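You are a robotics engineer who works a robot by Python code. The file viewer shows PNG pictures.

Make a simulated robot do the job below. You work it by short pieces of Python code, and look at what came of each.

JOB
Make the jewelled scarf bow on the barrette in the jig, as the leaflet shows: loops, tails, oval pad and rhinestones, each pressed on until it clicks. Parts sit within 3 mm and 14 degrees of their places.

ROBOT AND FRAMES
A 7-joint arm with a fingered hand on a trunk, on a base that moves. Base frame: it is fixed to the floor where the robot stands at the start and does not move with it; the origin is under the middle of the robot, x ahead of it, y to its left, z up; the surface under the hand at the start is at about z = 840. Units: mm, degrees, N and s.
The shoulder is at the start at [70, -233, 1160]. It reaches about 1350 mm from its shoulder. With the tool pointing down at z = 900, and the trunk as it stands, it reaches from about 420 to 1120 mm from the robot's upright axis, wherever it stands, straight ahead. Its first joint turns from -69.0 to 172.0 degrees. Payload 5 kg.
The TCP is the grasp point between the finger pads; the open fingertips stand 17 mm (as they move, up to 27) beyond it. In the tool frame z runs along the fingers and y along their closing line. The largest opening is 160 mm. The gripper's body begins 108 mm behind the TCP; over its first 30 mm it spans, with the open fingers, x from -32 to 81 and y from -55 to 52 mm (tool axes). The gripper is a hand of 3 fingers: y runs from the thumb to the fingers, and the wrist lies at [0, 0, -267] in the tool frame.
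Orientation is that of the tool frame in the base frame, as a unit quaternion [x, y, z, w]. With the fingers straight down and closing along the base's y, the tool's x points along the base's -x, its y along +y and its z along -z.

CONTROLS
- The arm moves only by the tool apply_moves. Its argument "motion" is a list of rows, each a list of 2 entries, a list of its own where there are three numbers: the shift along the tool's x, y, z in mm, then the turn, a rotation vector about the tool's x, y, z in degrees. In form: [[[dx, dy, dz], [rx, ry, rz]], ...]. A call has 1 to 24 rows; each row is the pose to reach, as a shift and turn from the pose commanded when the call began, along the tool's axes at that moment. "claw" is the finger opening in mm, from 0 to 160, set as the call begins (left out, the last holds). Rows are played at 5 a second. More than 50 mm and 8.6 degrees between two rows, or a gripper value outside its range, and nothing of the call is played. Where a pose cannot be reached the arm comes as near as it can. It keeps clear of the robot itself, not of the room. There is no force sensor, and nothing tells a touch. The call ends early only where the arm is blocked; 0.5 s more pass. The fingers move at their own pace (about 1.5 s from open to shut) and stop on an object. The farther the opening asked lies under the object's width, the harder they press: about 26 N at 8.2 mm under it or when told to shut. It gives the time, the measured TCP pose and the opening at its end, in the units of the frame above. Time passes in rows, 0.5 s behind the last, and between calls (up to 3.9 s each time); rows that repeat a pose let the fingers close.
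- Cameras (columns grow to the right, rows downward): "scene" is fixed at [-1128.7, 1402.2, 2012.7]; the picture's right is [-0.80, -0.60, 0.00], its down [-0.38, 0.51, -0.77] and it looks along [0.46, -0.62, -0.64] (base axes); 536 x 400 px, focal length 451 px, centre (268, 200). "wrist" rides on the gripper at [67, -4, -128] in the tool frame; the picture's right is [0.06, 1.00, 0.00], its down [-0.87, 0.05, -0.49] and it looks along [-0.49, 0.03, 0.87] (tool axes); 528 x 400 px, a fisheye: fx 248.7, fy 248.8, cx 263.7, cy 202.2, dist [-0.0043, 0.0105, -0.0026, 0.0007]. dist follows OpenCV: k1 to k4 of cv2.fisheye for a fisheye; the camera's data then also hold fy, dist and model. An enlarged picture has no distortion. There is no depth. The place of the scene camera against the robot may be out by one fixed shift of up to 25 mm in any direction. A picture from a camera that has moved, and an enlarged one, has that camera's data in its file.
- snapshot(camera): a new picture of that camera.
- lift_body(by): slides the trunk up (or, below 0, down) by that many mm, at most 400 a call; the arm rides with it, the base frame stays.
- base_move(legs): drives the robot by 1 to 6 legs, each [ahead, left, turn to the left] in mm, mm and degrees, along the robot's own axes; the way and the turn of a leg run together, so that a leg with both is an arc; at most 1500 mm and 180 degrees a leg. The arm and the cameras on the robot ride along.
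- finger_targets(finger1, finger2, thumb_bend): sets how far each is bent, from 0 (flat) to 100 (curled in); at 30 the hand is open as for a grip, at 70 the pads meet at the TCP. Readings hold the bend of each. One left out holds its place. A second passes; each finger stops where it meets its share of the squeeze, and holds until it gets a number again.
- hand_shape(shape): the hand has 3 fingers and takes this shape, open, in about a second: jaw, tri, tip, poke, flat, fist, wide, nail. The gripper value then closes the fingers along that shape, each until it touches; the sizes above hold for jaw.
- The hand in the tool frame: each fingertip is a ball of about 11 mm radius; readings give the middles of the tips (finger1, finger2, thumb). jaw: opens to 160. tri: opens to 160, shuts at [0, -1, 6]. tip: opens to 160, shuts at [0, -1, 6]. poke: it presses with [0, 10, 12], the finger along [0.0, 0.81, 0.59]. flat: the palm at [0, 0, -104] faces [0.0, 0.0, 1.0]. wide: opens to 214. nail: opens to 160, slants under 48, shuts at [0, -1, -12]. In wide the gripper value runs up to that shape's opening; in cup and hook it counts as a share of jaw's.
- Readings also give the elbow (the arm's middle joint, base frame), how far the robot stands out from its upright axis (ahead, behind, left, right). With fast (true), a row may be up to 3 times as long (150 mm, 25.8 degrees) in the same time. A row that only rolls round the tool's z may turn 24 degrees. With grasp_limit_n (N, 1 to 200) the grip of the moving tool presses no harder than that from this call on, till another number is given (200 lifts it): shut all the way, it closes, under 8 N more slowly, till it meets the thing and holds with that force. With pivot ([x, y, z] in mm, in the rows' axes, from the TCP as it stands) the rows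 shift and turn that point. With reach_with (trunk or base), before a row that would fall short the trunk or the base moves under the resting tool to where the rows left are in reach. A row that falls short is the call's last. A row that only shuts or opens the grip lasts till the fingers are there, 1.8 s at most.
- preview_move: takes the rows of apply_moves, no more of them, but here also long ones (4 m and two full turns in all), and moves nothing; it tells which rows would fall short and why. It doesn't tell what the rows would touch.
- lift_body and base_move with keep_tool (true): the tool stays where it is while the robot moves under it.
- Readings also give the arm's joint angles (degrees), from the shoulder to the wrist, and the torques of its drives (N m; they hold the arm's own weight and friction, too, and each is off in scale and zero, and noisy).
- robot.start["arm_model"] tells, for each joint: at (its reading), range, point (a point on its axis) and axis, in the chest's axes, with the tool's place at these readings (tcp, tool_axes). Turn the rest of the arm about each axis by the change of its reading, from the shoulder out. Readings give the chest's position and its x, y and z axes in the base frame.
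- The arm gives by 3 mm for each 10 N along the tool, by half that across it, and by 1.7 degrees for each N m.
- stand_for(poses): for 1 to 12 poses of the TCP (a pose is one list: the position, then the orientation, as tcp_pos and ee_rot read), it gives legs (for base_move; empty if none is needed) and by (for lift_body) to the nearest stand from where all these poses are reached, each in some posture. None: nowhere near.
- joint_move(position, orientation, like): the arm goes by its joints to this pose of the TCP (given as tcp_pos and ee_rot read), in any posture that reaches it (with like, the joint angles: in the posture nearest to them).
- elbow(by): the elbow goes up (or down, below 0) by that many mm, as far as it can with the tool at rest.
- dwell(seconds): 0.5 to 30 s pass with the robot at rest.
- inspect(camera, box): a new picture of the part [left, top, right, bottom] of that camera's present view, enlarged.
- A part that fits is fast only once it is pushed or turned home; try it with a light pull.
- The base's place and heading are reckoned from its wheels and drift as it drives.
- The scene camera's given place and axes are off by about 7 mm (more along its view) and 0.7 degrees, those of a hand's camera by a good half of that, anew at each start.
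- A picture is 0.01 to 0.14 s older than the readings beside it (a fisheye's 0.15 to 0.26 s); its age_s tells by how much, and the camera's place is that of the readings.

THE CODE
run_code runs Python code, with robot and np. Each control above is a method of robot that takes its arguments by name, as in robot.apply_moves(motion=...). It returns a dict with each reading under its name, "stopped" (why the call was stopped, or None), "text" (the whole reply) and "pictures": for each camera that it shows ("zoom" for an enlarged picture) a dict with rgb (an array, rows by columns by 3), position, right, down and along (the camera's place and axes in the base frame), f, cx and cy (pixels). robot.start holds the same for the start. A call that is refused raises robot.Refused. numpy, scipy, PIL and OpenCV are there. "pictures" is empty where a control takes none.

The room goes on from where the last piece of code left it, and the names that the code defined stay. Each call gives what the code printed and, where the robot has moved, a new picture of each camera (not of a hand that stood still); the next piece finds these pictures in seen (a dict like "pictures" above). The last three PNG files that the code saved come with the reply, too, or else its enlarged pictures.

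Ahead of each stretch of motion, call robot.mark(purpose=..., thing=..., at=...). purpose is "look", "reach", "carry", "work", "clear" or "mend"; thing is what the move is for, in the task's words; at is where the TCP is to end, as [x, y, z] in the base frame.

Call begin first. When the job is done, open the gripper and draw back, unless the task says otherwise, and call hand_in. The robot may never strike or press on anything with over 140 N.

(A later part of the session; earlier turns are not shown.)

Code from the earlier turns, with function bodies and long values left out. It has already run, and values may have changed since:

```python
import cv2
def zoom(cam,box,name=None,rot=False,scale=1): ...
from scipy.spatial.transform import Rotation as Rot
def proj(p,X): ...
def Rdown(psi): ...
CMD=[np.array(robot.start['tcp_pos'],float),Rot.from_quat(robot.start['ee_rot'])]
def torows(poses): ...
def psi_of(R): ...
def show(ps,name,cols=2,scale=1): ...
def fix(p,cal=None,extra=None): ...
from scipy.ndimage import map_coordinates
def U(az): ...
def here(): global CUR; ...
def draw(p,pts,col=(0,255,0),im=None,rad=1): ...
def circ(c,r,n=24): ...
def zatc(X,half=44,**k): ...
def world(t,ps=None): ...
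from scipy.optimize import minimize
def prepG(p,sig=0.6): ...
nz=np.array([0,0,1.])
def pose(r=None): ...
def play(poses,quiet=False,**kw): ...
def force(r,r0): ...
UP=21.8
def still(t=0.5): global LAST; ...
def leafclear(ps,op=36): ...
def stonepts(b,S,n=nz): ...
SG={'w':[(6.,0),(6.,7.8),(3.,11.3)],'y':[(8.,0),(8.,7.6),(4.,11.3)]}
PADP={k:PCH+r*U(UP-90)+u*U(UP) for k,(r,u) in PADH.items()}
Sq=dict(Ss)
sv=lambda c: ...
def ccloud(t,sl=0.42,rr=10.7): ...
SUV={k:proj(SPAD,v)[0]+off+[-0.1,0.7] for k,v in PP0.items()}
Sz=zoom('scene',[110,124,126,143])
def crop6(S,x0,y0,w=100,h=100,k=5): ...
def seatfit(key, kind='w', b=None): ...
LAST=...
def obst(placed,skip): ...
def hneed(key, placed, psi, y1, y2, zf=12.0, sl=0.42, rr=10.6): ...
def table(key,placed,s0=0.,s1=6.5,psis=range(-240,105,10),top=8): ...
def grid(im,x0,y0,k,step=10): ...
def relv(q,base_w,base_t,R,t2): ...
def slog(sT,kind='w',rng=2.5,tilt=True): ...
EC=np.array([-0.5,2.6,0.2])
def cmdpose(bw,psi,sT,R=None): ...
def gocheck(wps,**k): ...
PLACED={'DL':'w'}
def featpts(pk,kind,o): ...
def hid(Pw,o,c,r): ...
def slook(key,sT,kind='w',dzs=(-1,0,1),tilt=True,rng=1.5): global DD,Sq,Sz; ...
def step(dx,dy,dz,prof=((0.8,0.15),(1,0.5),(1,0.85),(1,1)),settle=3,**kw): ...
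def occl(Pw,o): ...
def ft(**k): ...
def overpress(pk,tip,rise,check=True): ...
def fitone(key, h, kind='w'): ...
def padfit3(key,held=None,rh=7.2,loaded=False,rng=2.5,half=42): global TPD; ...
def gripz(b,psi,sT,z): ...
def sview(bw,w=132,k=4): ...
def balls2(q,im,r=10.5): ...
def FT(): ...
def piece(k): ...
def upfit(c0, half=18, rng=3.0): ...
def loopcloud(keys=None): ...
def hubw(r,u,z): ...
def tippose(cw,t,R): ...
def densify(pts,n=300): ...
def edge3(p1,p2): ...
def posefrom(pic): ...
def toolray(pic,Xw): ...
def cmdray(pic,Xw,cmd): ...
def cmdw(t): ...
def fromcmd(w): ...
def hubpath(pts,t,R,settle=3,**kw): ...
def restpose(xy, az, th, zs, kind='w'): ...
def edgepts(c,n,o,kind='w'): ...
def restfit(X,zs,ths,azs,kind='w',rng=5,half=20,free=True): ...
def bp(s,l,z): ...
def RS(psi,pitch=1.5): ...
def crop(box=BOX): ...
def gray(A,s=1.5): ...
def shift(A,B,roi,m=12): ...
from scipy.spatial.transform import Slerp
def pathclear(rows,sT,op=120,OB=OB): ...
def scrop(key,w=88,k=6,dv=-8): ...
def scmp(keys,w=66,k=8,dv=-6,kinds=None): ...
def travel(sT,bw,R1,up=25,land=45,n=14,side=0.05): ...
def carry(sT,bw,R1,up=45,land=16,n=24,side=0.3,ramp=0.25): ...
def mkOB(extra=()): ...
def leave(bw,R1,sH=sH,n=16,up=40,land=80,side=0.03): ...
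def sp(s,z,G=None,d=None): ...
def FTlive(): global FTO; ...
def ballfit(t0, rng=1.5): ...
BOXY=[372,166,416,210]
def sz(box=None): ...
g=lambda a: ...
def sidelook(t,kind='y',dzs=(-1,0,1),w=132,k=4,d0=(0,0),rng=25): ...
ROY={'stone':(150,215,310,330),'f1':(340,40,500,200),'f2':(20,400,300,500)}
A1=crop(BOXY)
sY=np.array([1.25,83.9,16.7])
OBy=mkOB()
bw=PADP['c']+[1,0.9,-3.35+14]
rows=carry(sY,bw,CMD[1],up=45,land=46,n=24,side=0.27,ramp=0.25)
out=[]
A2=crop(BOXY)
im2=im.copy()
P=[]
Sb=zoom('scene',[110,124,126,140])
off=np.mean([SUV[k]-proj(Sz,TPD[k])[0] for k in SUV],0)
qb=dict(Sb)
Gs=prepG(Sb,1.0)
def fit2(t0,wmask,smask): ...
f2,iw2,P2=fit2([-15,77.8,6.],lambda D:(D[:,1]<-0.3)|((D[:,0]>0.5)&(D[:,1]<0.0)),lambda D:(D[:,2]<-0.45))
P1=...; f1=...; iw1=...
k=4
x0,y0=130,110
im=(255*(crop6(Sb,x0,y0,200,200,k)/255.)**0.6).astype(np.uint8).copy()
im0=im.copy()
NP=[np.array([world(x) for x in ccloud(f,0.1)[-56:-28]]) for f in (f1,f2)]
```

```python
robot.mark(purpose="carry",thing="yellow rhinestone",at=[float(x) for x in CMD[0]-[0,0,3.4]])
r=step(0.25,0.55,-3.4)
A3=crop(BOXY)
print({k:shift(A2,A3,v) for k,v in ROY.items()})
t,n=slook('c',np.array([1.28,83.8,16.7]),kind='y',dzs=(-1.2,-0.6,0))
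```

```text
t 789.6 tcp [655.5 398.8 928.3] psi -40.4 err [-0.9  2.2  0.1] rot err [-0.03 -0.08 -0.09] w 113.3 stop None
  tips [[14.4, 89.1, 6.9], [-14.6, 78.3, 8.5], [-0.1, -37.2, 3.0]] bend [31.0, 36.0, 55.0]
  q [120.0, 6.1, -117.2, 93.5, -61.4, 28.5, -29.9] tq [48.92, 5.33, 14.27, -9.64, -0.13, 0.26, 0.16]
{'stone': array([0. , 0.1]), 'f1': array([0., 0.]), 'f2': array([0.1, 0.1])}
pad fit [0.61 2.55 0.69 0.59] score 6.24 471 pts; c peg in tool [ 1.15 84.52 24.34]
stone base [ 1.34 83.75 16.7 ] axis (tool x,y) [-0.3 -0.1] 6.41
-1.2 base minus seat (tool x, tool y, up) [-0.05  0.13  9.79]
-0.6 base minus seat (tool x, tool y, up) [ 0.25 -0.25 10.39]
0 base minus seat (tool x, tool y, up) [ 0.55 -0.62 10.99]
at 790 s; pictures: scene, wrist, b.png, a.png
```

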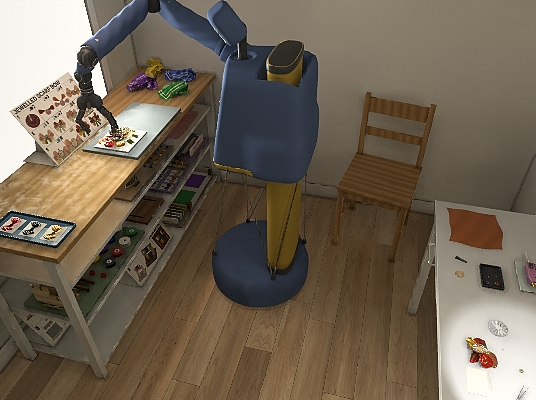

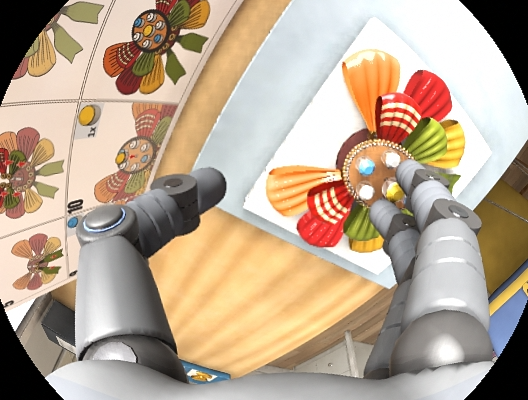

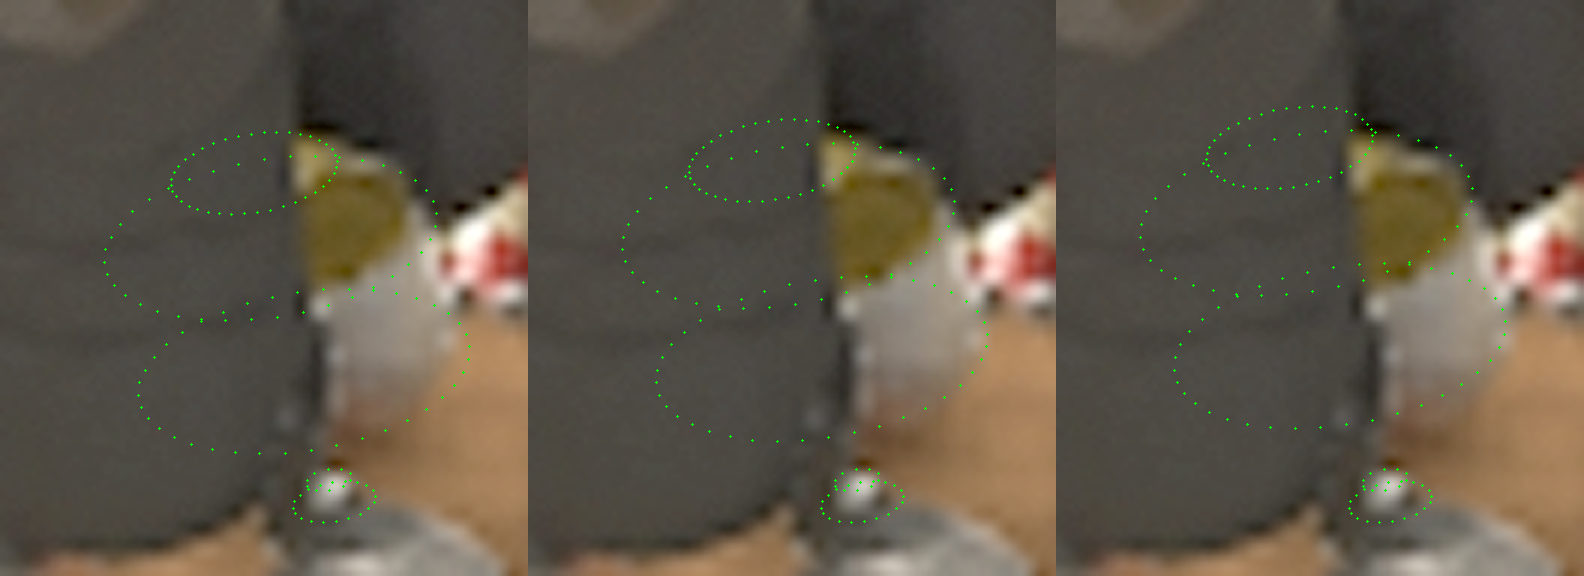

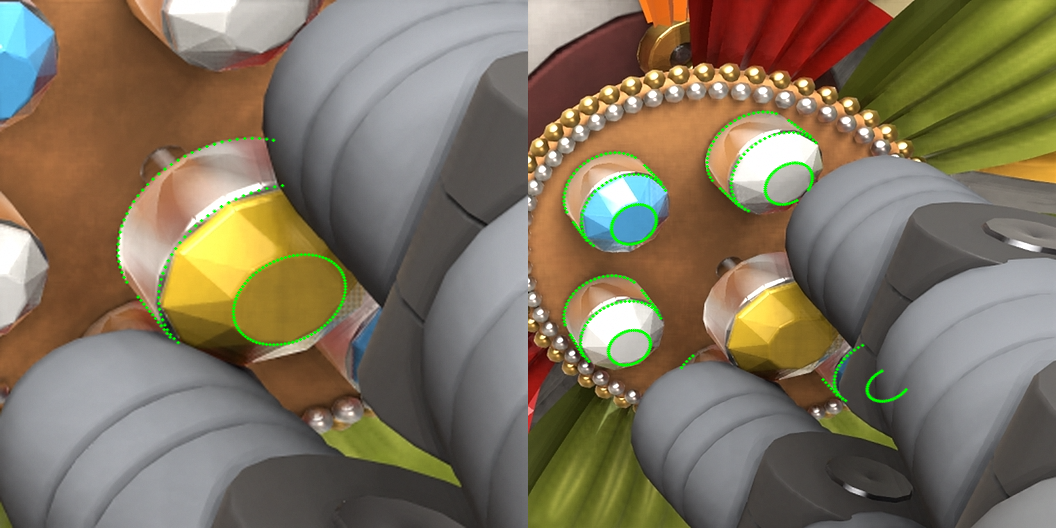

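```python
robot.mark(purpose="carry",thing="yellow rhinestone",at=[float(x) for x in CMD[0]])
ft(finger1=27.5,finger2=39.2)
here()
print(LAST['fingertips'],LAST['bend'])
A4=crop(BOXY)
ip=padfit3('c',TPD['c']-[0,0,2],9.2)
h,iv=seatfit('c','y')
show([A4,iv,ip],'a.png',cols=3)
show(scmp(['c']),'b.png')
```

```text
t 790.5 tcp [655.5 398.8 928.3] psi -40.4 err [-0.9  2.2  0.1] rot err [-0.03 -0.08 -0.09] w 118.2 stop None
  tips [[15.1, 93.9, 4.4], [-14.7, 73.9, 5.6], [-0.1, -37.2, 3.0]] bend [27.0, 38.0, 55.0]
  q [120.0, 6.1, -117.2, 93.5, -61.4, 28.5, -29.9] tq [48.5, 4.74, 14.95, -8.61, -0.29, -0.03, 0.14]
[[15.1, 93.9, 4.4], [-14.7, 73.9, 5.6], [-0.1, -37.2, 3.0]] [27.0, 38.0, 55.0]
pad fit [0.71 2.57 0.94 0.62] score 6.26 548 pts; c peg in tool [ 1.07 84.59 24.6 ]
c height over seat 2.0 score 6.52 median 3.65
at 791 s; pictures: scene, wrist, a.png, b.png
```

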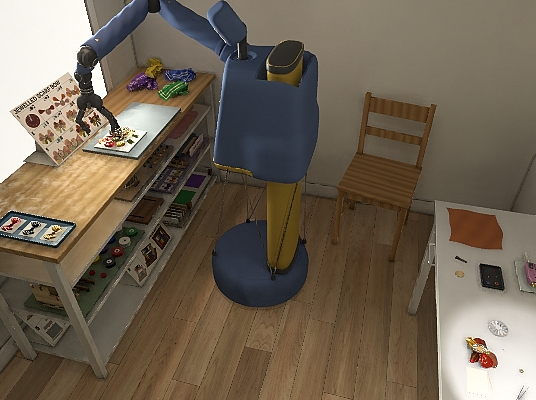

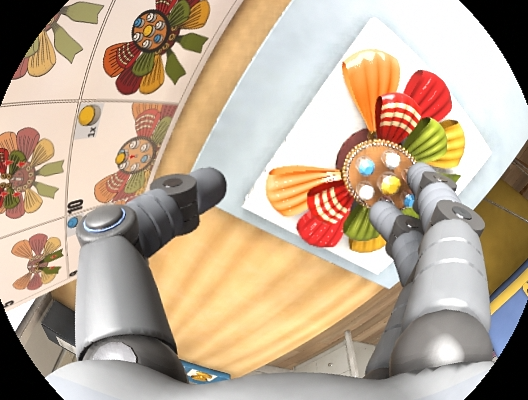

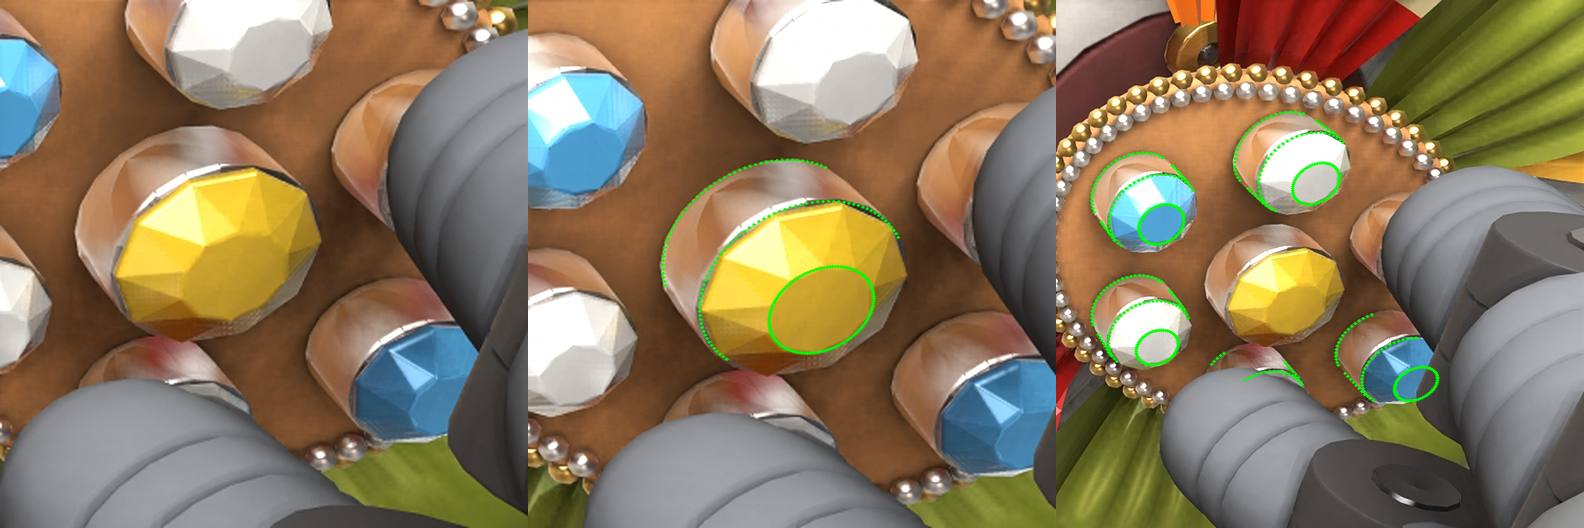

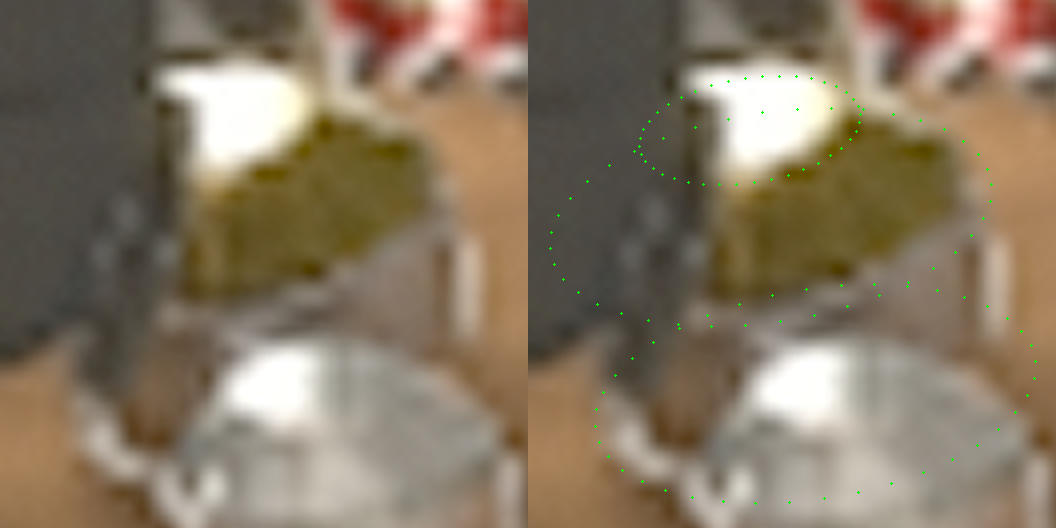

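```python
for nme in ['pk','tip','tp','sH','sT','rise','PCH','SKIP']:
    print(nme,globals().get(nme))
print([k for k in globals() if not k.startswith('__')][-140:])
```

```text
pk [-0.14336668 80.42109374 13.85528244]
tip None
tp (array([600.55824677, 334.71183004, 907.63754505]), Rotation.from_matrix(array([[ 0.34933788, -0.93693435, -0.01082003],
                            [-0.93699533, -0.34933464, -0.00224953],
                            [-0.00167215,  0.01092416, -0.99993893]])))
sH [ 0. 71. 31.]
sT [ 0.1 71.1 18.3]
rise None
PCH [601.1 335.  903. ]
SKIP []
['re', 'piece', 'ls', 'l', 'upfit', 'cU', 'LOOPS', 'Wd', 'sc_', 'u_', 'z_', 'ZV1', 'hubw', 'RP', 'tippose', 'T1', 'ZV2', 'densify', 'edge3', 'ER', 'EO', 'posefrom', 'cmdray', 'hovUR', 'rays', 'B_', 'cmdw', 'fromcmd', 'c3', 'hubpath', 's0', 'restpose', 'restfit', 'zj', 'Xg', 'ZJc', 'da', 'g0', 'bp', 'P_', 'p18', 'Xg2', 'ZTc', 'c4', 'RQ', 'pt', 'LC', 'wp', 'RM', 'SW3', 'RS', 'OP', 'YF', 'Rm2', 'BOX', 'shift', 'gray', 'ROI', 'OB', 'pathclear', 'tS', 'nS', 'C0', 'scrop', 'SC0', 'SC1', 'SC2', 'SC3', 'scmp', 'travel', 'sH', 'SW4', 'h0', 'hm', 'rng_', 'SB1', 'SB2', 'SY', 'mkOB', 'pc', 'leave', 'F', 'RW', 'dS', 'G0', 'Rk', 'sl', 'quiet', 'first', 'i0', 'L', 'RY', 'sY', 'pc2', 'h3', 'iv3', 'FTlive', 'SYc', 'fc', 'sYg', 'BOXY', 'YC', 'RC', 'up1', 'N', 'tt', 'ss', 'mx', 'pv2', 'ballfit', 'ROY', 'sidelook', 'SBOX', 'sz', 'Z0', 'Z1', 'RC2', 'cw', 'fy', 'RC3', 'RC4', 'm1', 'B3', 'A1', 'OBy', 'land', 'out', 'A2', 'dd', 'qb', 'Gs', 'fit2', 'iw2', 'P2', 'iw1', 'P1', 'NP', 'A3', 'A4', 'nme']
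at 791 s; pictures: none, as the robot has not moved
```

```python
Sb=zoom('scene',[110,124,126,140]);Sz=zoom('scene',[110,127,126,143]);off=np.mean([SUV[k]-proj(Sz,TPD[k])[0] for k in SUV],0);qb=dict(Sb);qb['cx']+=off[0];qb['cy']+=off[1];Gs=prepG(Sb,1.0)
f2,iw2,P2=fit2([-15,73.8,6.5],lambda D:(D[:,1]<-0.3)|((D[:,0]>0.5)&(D[:,1]<0.0)),lambda D:(D[:,2]<-0.45))
print('finger2',np.round(f2,2))
SCa=scmp(['c'])[0]
d=(TPD['c']-world(f2))*[1,1,0];print(np.round(d,2),'ball bottom over seat',world(f2)[2]-10.5-(TPD['c'][2]-3.35))
assert 15<np.linalg.norm(d)<24
p0,Rc=CMD[0].copy(),CMD[1]
rows=[(p0+[0,0,3],Rc),(p0+[0,0,6]+0.12*d,Rc),(p0+[0,0,7.5]+0.5*d,Rc),(p0+[0,0,7.5]+0.88*d,Rc),(p0+[0,0,6.5]+d,Rc)]+[(p0+[0,0,6.5-0.002*i]+d,Rc) for i in (1,2,3)]
robot.mark(purpose="reach",thing="yellow rhinestone",at=[float(x) for x in rows[-1][0]])
r=play(rows)
ip=padfit3('c',None)
Sb=zoom('scene',[110,124,126,140]);off=np.mean([SUV[k]-proj(Sz,TPD[k])[0] for k in SUV],0);qb=dict(Sb);qb['cx']+=off[0];qb['cy']+=off[1];Gs=prepG(Sb,1.0)
f2b,iw2,P2=fit2(f2,lambda D:(D[:,1]<-0.3)|((D[:,0]>0.5)&(D[:,1]<0.0)),lambda D:(D[:,2]<-0.45))
dd=world(f2b)-TPD['c'];ps=psi_of(CMD[1]);print('finger2',np.round(f2b,2),'ball minus peg',np.round([dd@U(ps),dd@U(ps-90),dd[2]+3.35-10.5],2))
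k=4;x0,y0=130,90
im=(255*(crop6(Sb,x0,y0,200,200,k)/255.)**0.6).astype(np.uint8).copy()
for a,b_ in (proj(qb,P2)-[x0,y0]+0.5)*k:cv2.circle(im,(int(a),int(b_)),1,(0,255,0),-1)
show([im],'a.png');show([ip,iw2],'b.png')
```

```text
finger2 [-17.53  73.36   6.54]
[  6.46 -19.78  -0.  ] ball bottom over seat 11.961955830704369
t 792.2 tcp [662.6 378.5 935.8] psi -40.4 err [-0.2  1.7  1.1] rot err [-0.03 -0.08 -0.09] w 118.3 stop None
  tips [[15.1, 93.9, 4.4], [-14.9, 73.4, 6.3], [-0.1, -37.2, 3.0]] bend [27.0, 39.0, 55.0]
  q [120.6, 8.1, -117.2, 95.1, -61.7, 28.4, -30.6] tq [49.4, 5.2, 15.28, -9.13, -0.25, 0.39, 0.21]
pad fit [0.58 2.71 0.71 0.6 ] score 6.27 585 pts; c peg in tool [-16.53  73.66  31.86]
finger2 [-16.9   74.36   9.42] ball minus peg [ 0.66  1.14 15.27]
at 792 s; pictures: scene, wrist, a.png, b.png
```

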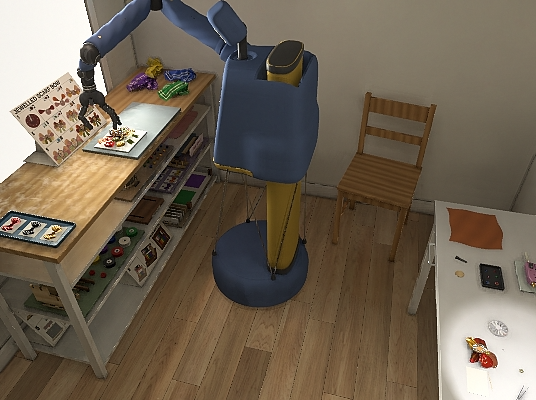

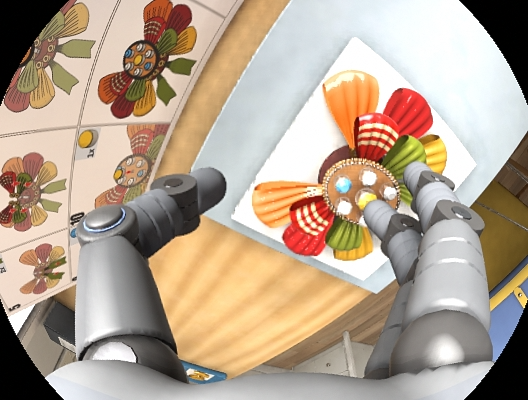

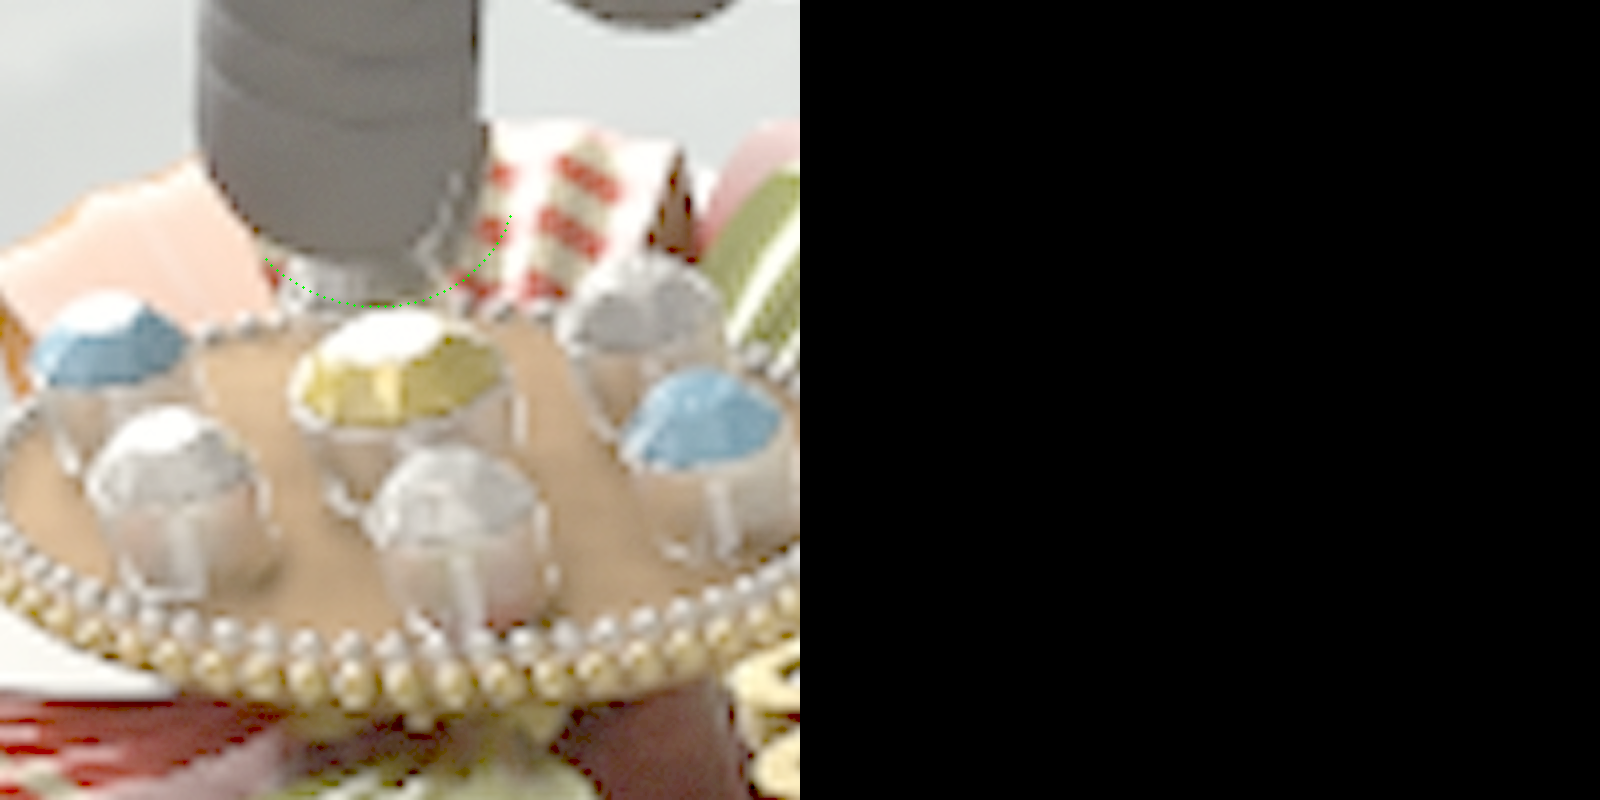

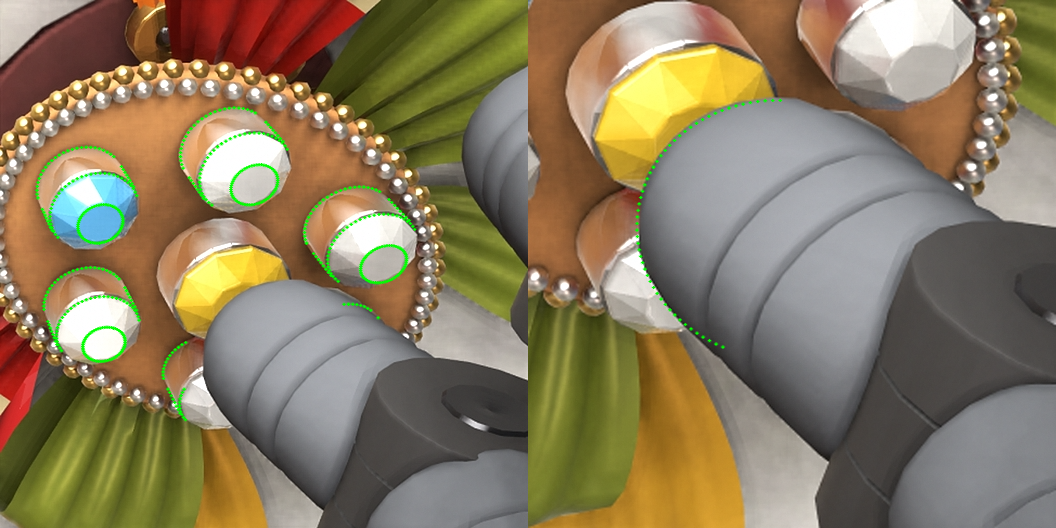

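```python
SCa=scmp(['c'])[0]
h0,iv0=seatfit('c','y')
r0=LAST
robot.mark(purpose="work",thing="yellow rhinestone",at=[float(x) for x in CMD[0]-[0,0,12.5]])
r=step(-1.9,0.6,-12.5,prof=((0.8,0.15),(1,0.35),(1,0.55),(1,0.72),(1,0.88),(1,1)),settle=3)
print('force',force(r,r0))
ip=padfit3('c',None,loaded=True)
h1,iv1=seatfit('c','y')
SCb=scmp(['c'])[0]
show([SCa,SCb],'a.png');show([iv0,iv1,ip],'b.png',cols=3)
```

```text
c height over seat 2.1 score 6.65 median 4.20
t 794.2 tcp [660.9 380.4 925.1] psi -40.5 err [-0.1  2.8  2.9] rot err [-0.51 -0.39  0.03] w 118.2 stop None
  tips [[15.1, 93.9, 4.4], [-14.8, 73.5, 5.4], [-0.1, -37.2, 3.0]] bend [27.0, 38.0, 55.0]
  q [119.8, 7.7, -117.4, 94.7, -61.7, 28.4, -30.6] tq [46.3, 3.67, 13.47, -6.48, -0.09, -0.3, 0.22]
force [-1.6 -0.8  6.1]
pad fit [1.74 0.97 1.24 0.68] score 6.27 599 pts; c peg in tool [-14.44  72.61  22.7 ]
c height over seat 1.5 score 6.87 median 3.95
at 794 s; pictures: scene, wrist, a.png, b.png
```

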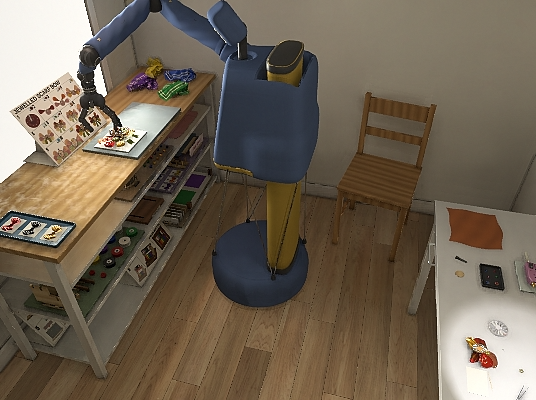

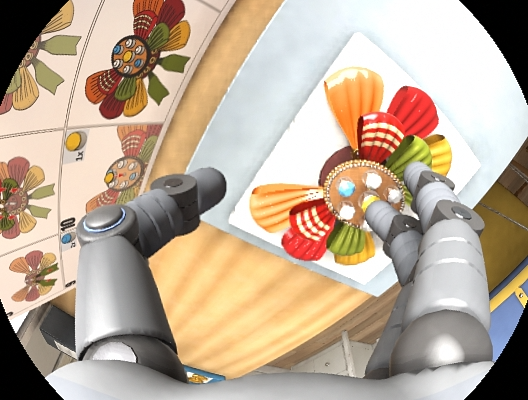

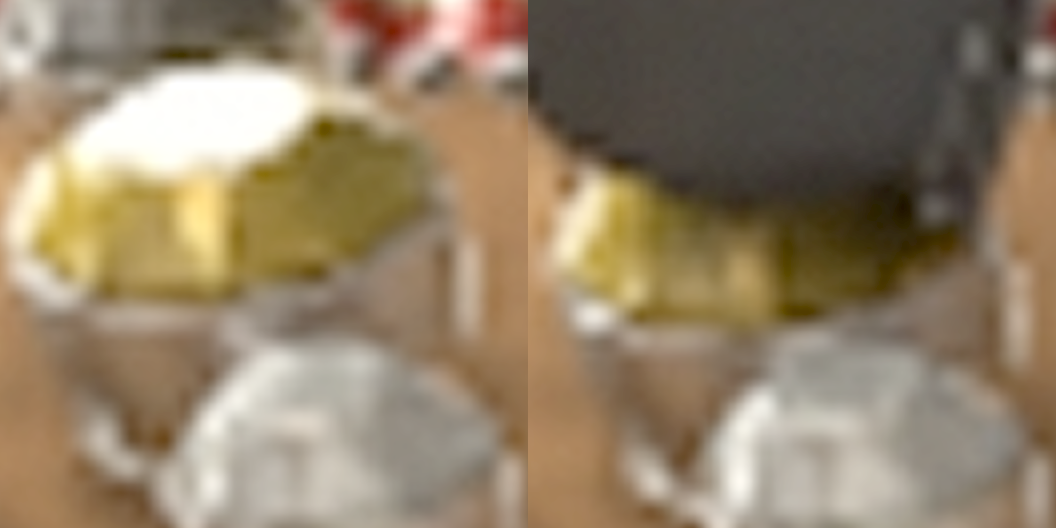

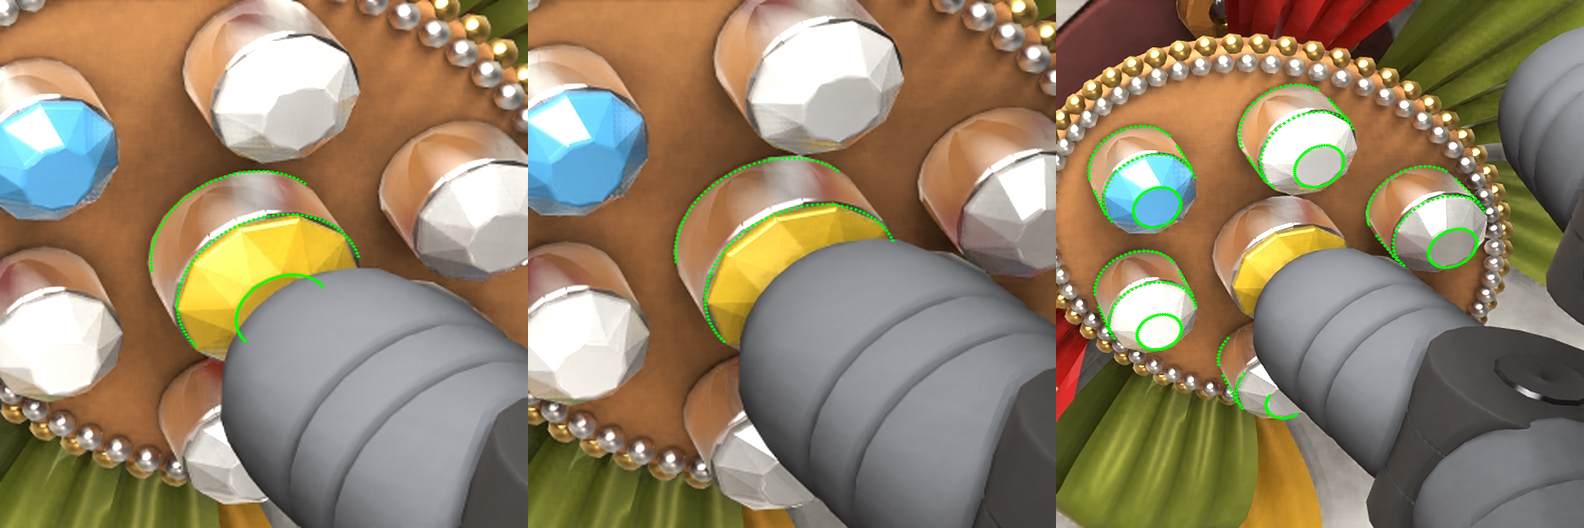

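```python
robot.mark(purpose="work",thing="yellow rhinestone",at=[float(x) for x in CMD[0]-[0,0,3.5]])
r=step(0,0,-3.5,prof=((0,0.4),(0,0.8),(0,1)),settle=2)
print('force',force(r,r0))
ip=padfit3('c',None,loaded=True)
h2,iv2=seatfit('c','y')
SCc=scmp(['c'])[0]
show([SCa,SCb,SCc],'a.png',cols=3);show([iv1,iv2,ip],'b.png',cols=3)
print(shift(SCa,SCb,(60,260,260,340),m=40),shift(SCb,SCc,(60,260,260,340),m=40),shift(SCb,SCc,(200,360,470,480),m=40))
```

```text
t 795.4 tcp [660.2 380.3 921.6] psi -40.2 err [-0.8  2.7  2.9] rot err [-1.14 -0.41 -0.21] w 118.2 stop None
  tips [[15.1, 93.9, 4.4], [-14.1, 75.3, 4.5], [-0.1, -37.2, 3.0]] bend [27.0, 38.0, 55.0]
  q [119.5, 7.5, -117.5, 94.3, -61.8, 28.8, -30.9] tq [44.66, 4.41, 11.34, -4.65, -0.1, -0.31, 0.08]
force [-1.4 -0.5  9.1]
pad fit [ 2.66 -0.18  1.69  0.77] score 6.19 584 pts; c peg in tool [-14.33  72.59  21.54]
c height over seat 1.5 score 6.85 median 3.93
[14.8 22.9] [ 0.9 -0.3] [1.9 1. ]
at 795 s; pictures: scene, wrist, a.png, b.png
```

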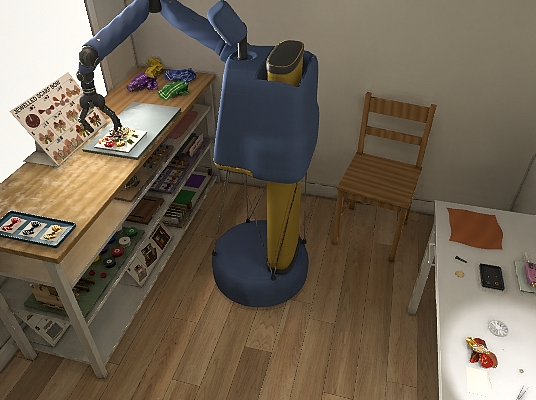

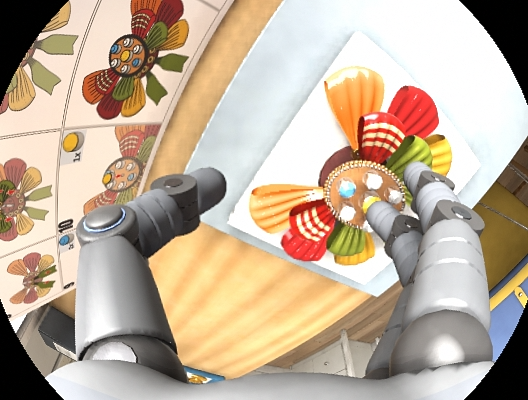

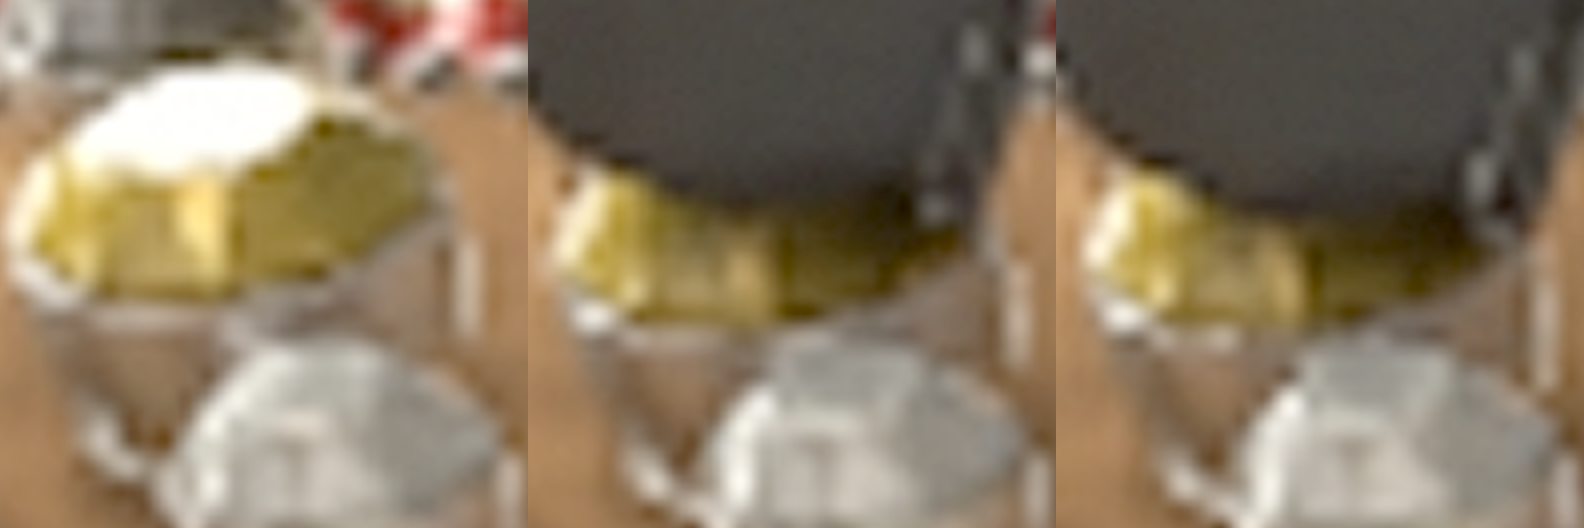

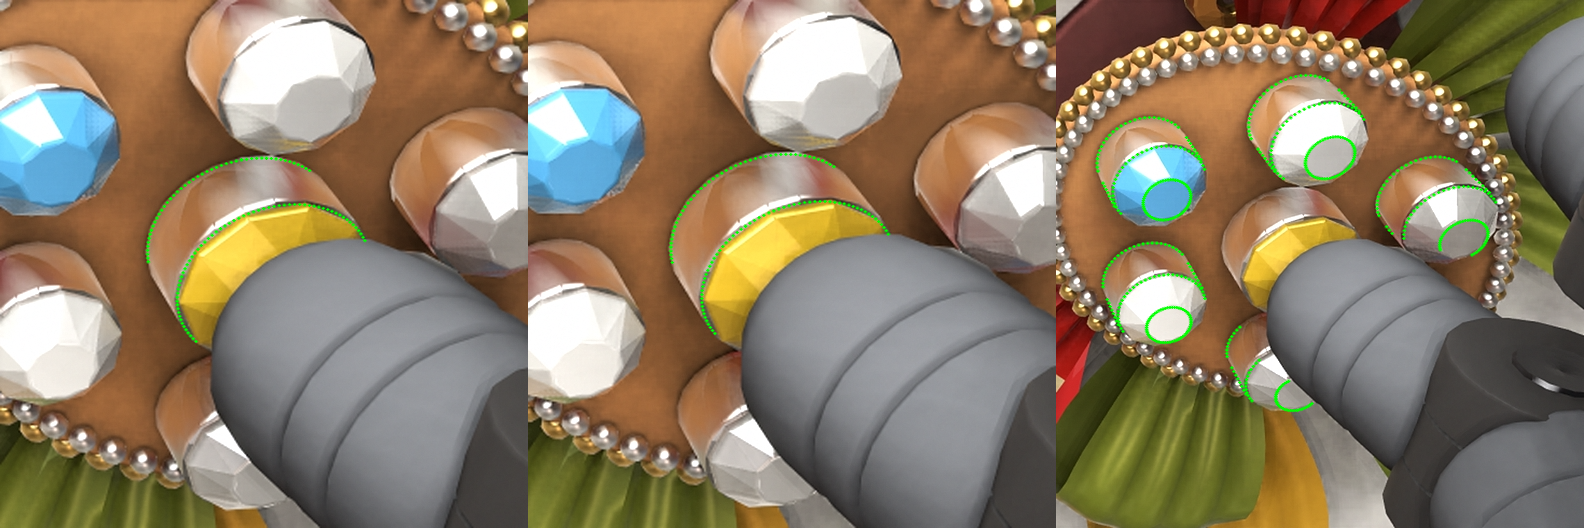

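```python
PLACED['c']='y'
p0,Rc=CMD[0].copy(),CMD[1]
R1=Rdown(-40.5)
D=np.array([-45,-75,140.])
n=14;t=(np.arange(n)+0.5)/n;v=np.sin(np.pi*t)**0.8;s=np.cumsum(v)/v.sum()
slp=Slerp([0,1],Rot.concatenate([Rc,R1]))
rows=[]
for x in s:
    x=min(float(x),1.0);y=np.clip((x-0.15)/0.85,0,1);y=y*y*(3-2*y)*0.6+0.4*y*y
    rows.append((p0+[D[0]*y,D[1]*y,D[2]*x],slp(y)))
print([leafclear(p,128) for p in rows]);print(np.round([p-p0 for p,_ in rows],1))
print(robot.preview_move(motion=torows(rows))['text'])
assert min(leafclear(p,128) for p in rows)>20
robot.mark(purpose="clear",thing="jewelled scarf bow",at=[float(x) for x in rows[-1][0]])
r=play(rows,claw=126)
SCd=scmp(['c'])[0]
print(shift(SCa,SCd,(40,60,440,330),m=40))
W=zatc(np.array([601.2,336.1,885.]),125)
show([W['rgb']],'w.png',cols=1)
show([SCa,SCd],'a.png')
S=zoom('scene',[96,114,144,158])
show([S['rgb']],'b.png',cols=1)
```

```text
[np.float64(42.5), np.float64(45.6), np.float64(50.2), np.float64(56.4), np.float64(66.0), np.float64(78.9), np.float64(94.3), np.float64(111.0), np.float64(127.5), np.float64(142.4), np.float64(154.8), np.float64(164.0), np.float64(169.9), np.float64(172.3)]
[[  0.    0.    2.5]
 [  0.    0.    8.6]
 [  0.    0.   17.4]
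 [ -0.4  -0.6  28.6]
 [ -2.6  -4.4  41.4]
 [ -7.  -11.6  55.4]
 [-13.  -21.7  70. ]
 [-20.  -33.4  84.6]
 [-27.1 -45.2  98.6]
 [-33.5 -55.8 111.4]
 [-38.5 -64.2 122.6]
 [-42.1 -70.2 131.4]
 [-44.2 -73.7 137.5]
 [-45.  -75.  140. ]]
every row is in reach
fingertips at the last pose, as now bent (base frame): [[566.0, 224.0, 1054.0], [555.0, 258.0, 1054.0], [640.0, 334.0, 1056.0]]
t 798.6 tcp [ 615.   305.4 1058.4] psi -40.5 err [-1.   2.8 -0.3] rot err [ 0.15  0.07 -0.  ] w 125.2 stop None
  tips [[15.3, 73.6, 6.5], [-14.0, 73.8, 6.5], [-0.3, -75.4, 5.1]] bend [39.0, 39.0, 39.0]
  q [131.1, 13.6, -113.1, 104.5, -67.8, 35.1, -28.4] tq [42.19, 2.82, 15.15, -10.73, -0.24, 0.24, 0.06]
[19.5 26.4]
at 799 s; pictures: scene, wrist, w.png, a.png, b.png
```

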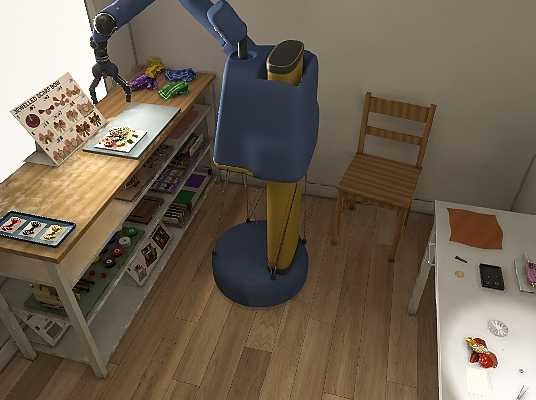

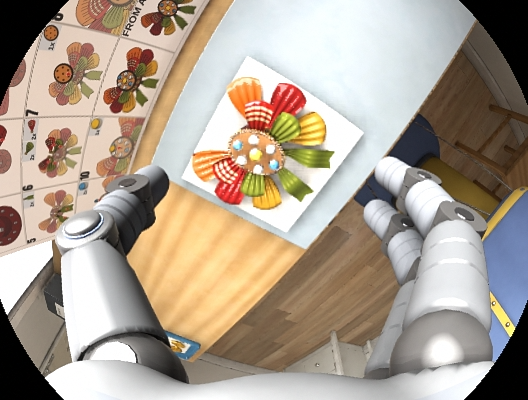

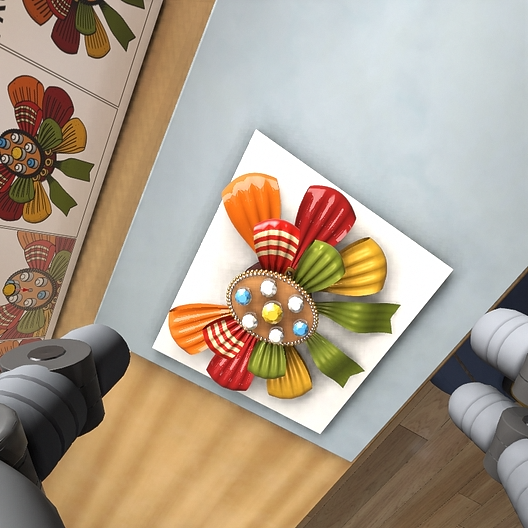

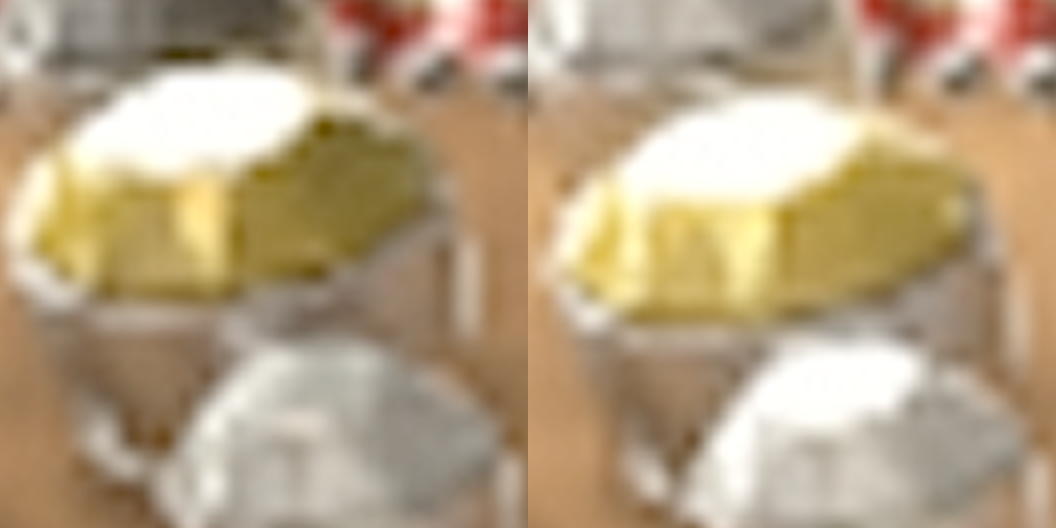

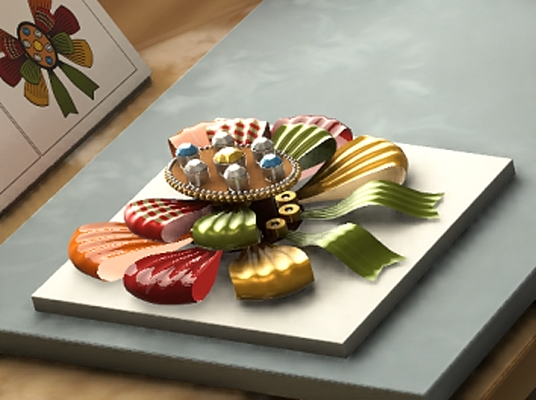

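```python
c=np.array([601.2,336.1,880.])
# tiled, sharp top view rectified to the hub frame
def tile(cw,half):return zatc(np.array(cw),half)
N=1000;ext=125
gx,gy=np.meshgrid(np.linspace(-ext,ext,N),np.linspace(ext-15,-ext-15,N))
Pw=c+gx[...,None]*U(UP-90)+gy[...,None]*U(UP)
img=np.zeros((N,N,3),np.uint8)
for sx in (-1,1):
    for sy in (-1,1):
        Z=tile(c+sx*62*U(UP-90)+(sy*62-15)*U(UP),62);q=fix(Z)
        m=(gx*sx>=0)&((gy+15)*sy>=0);uv=proj(q,Pw[m])
        for ch in range(3):img[...,ch][m]=map_coordinates(Z['rgb'][...,ch].astype(float),[uv[:,1],uv[:,0]],order=1).clip(0,255)
Lf=robot.inspect(camera='wrist',box=[88,35,172,119])['pictures']['zoom']['rgb']
Lf=cv2.resize(np.ascontiguousarray(np.rot90(Lf,-1)),(N,N),interpolation=cv2.INTER_CUBIC)
show([img,Lf],'a.png')
show(scmp(['c','T','B','UR','UL','DR','DL'],w=66,k=4)[7:],'b.png',cols=4)
s0_=robot.start['pictures']['scene']['rgb'];s1_=robot.snapshot(camera='scene')['pictures']['scene']['rgb']
show([cv2.resize(x,None,fx=1.6,fy=1.6,interpolation=cv2.INTER_CUBIC) for x in (s0_,s1_)],'c.png')
```

```text
at 799 s; pictures: a.png, b.png, c.png
```

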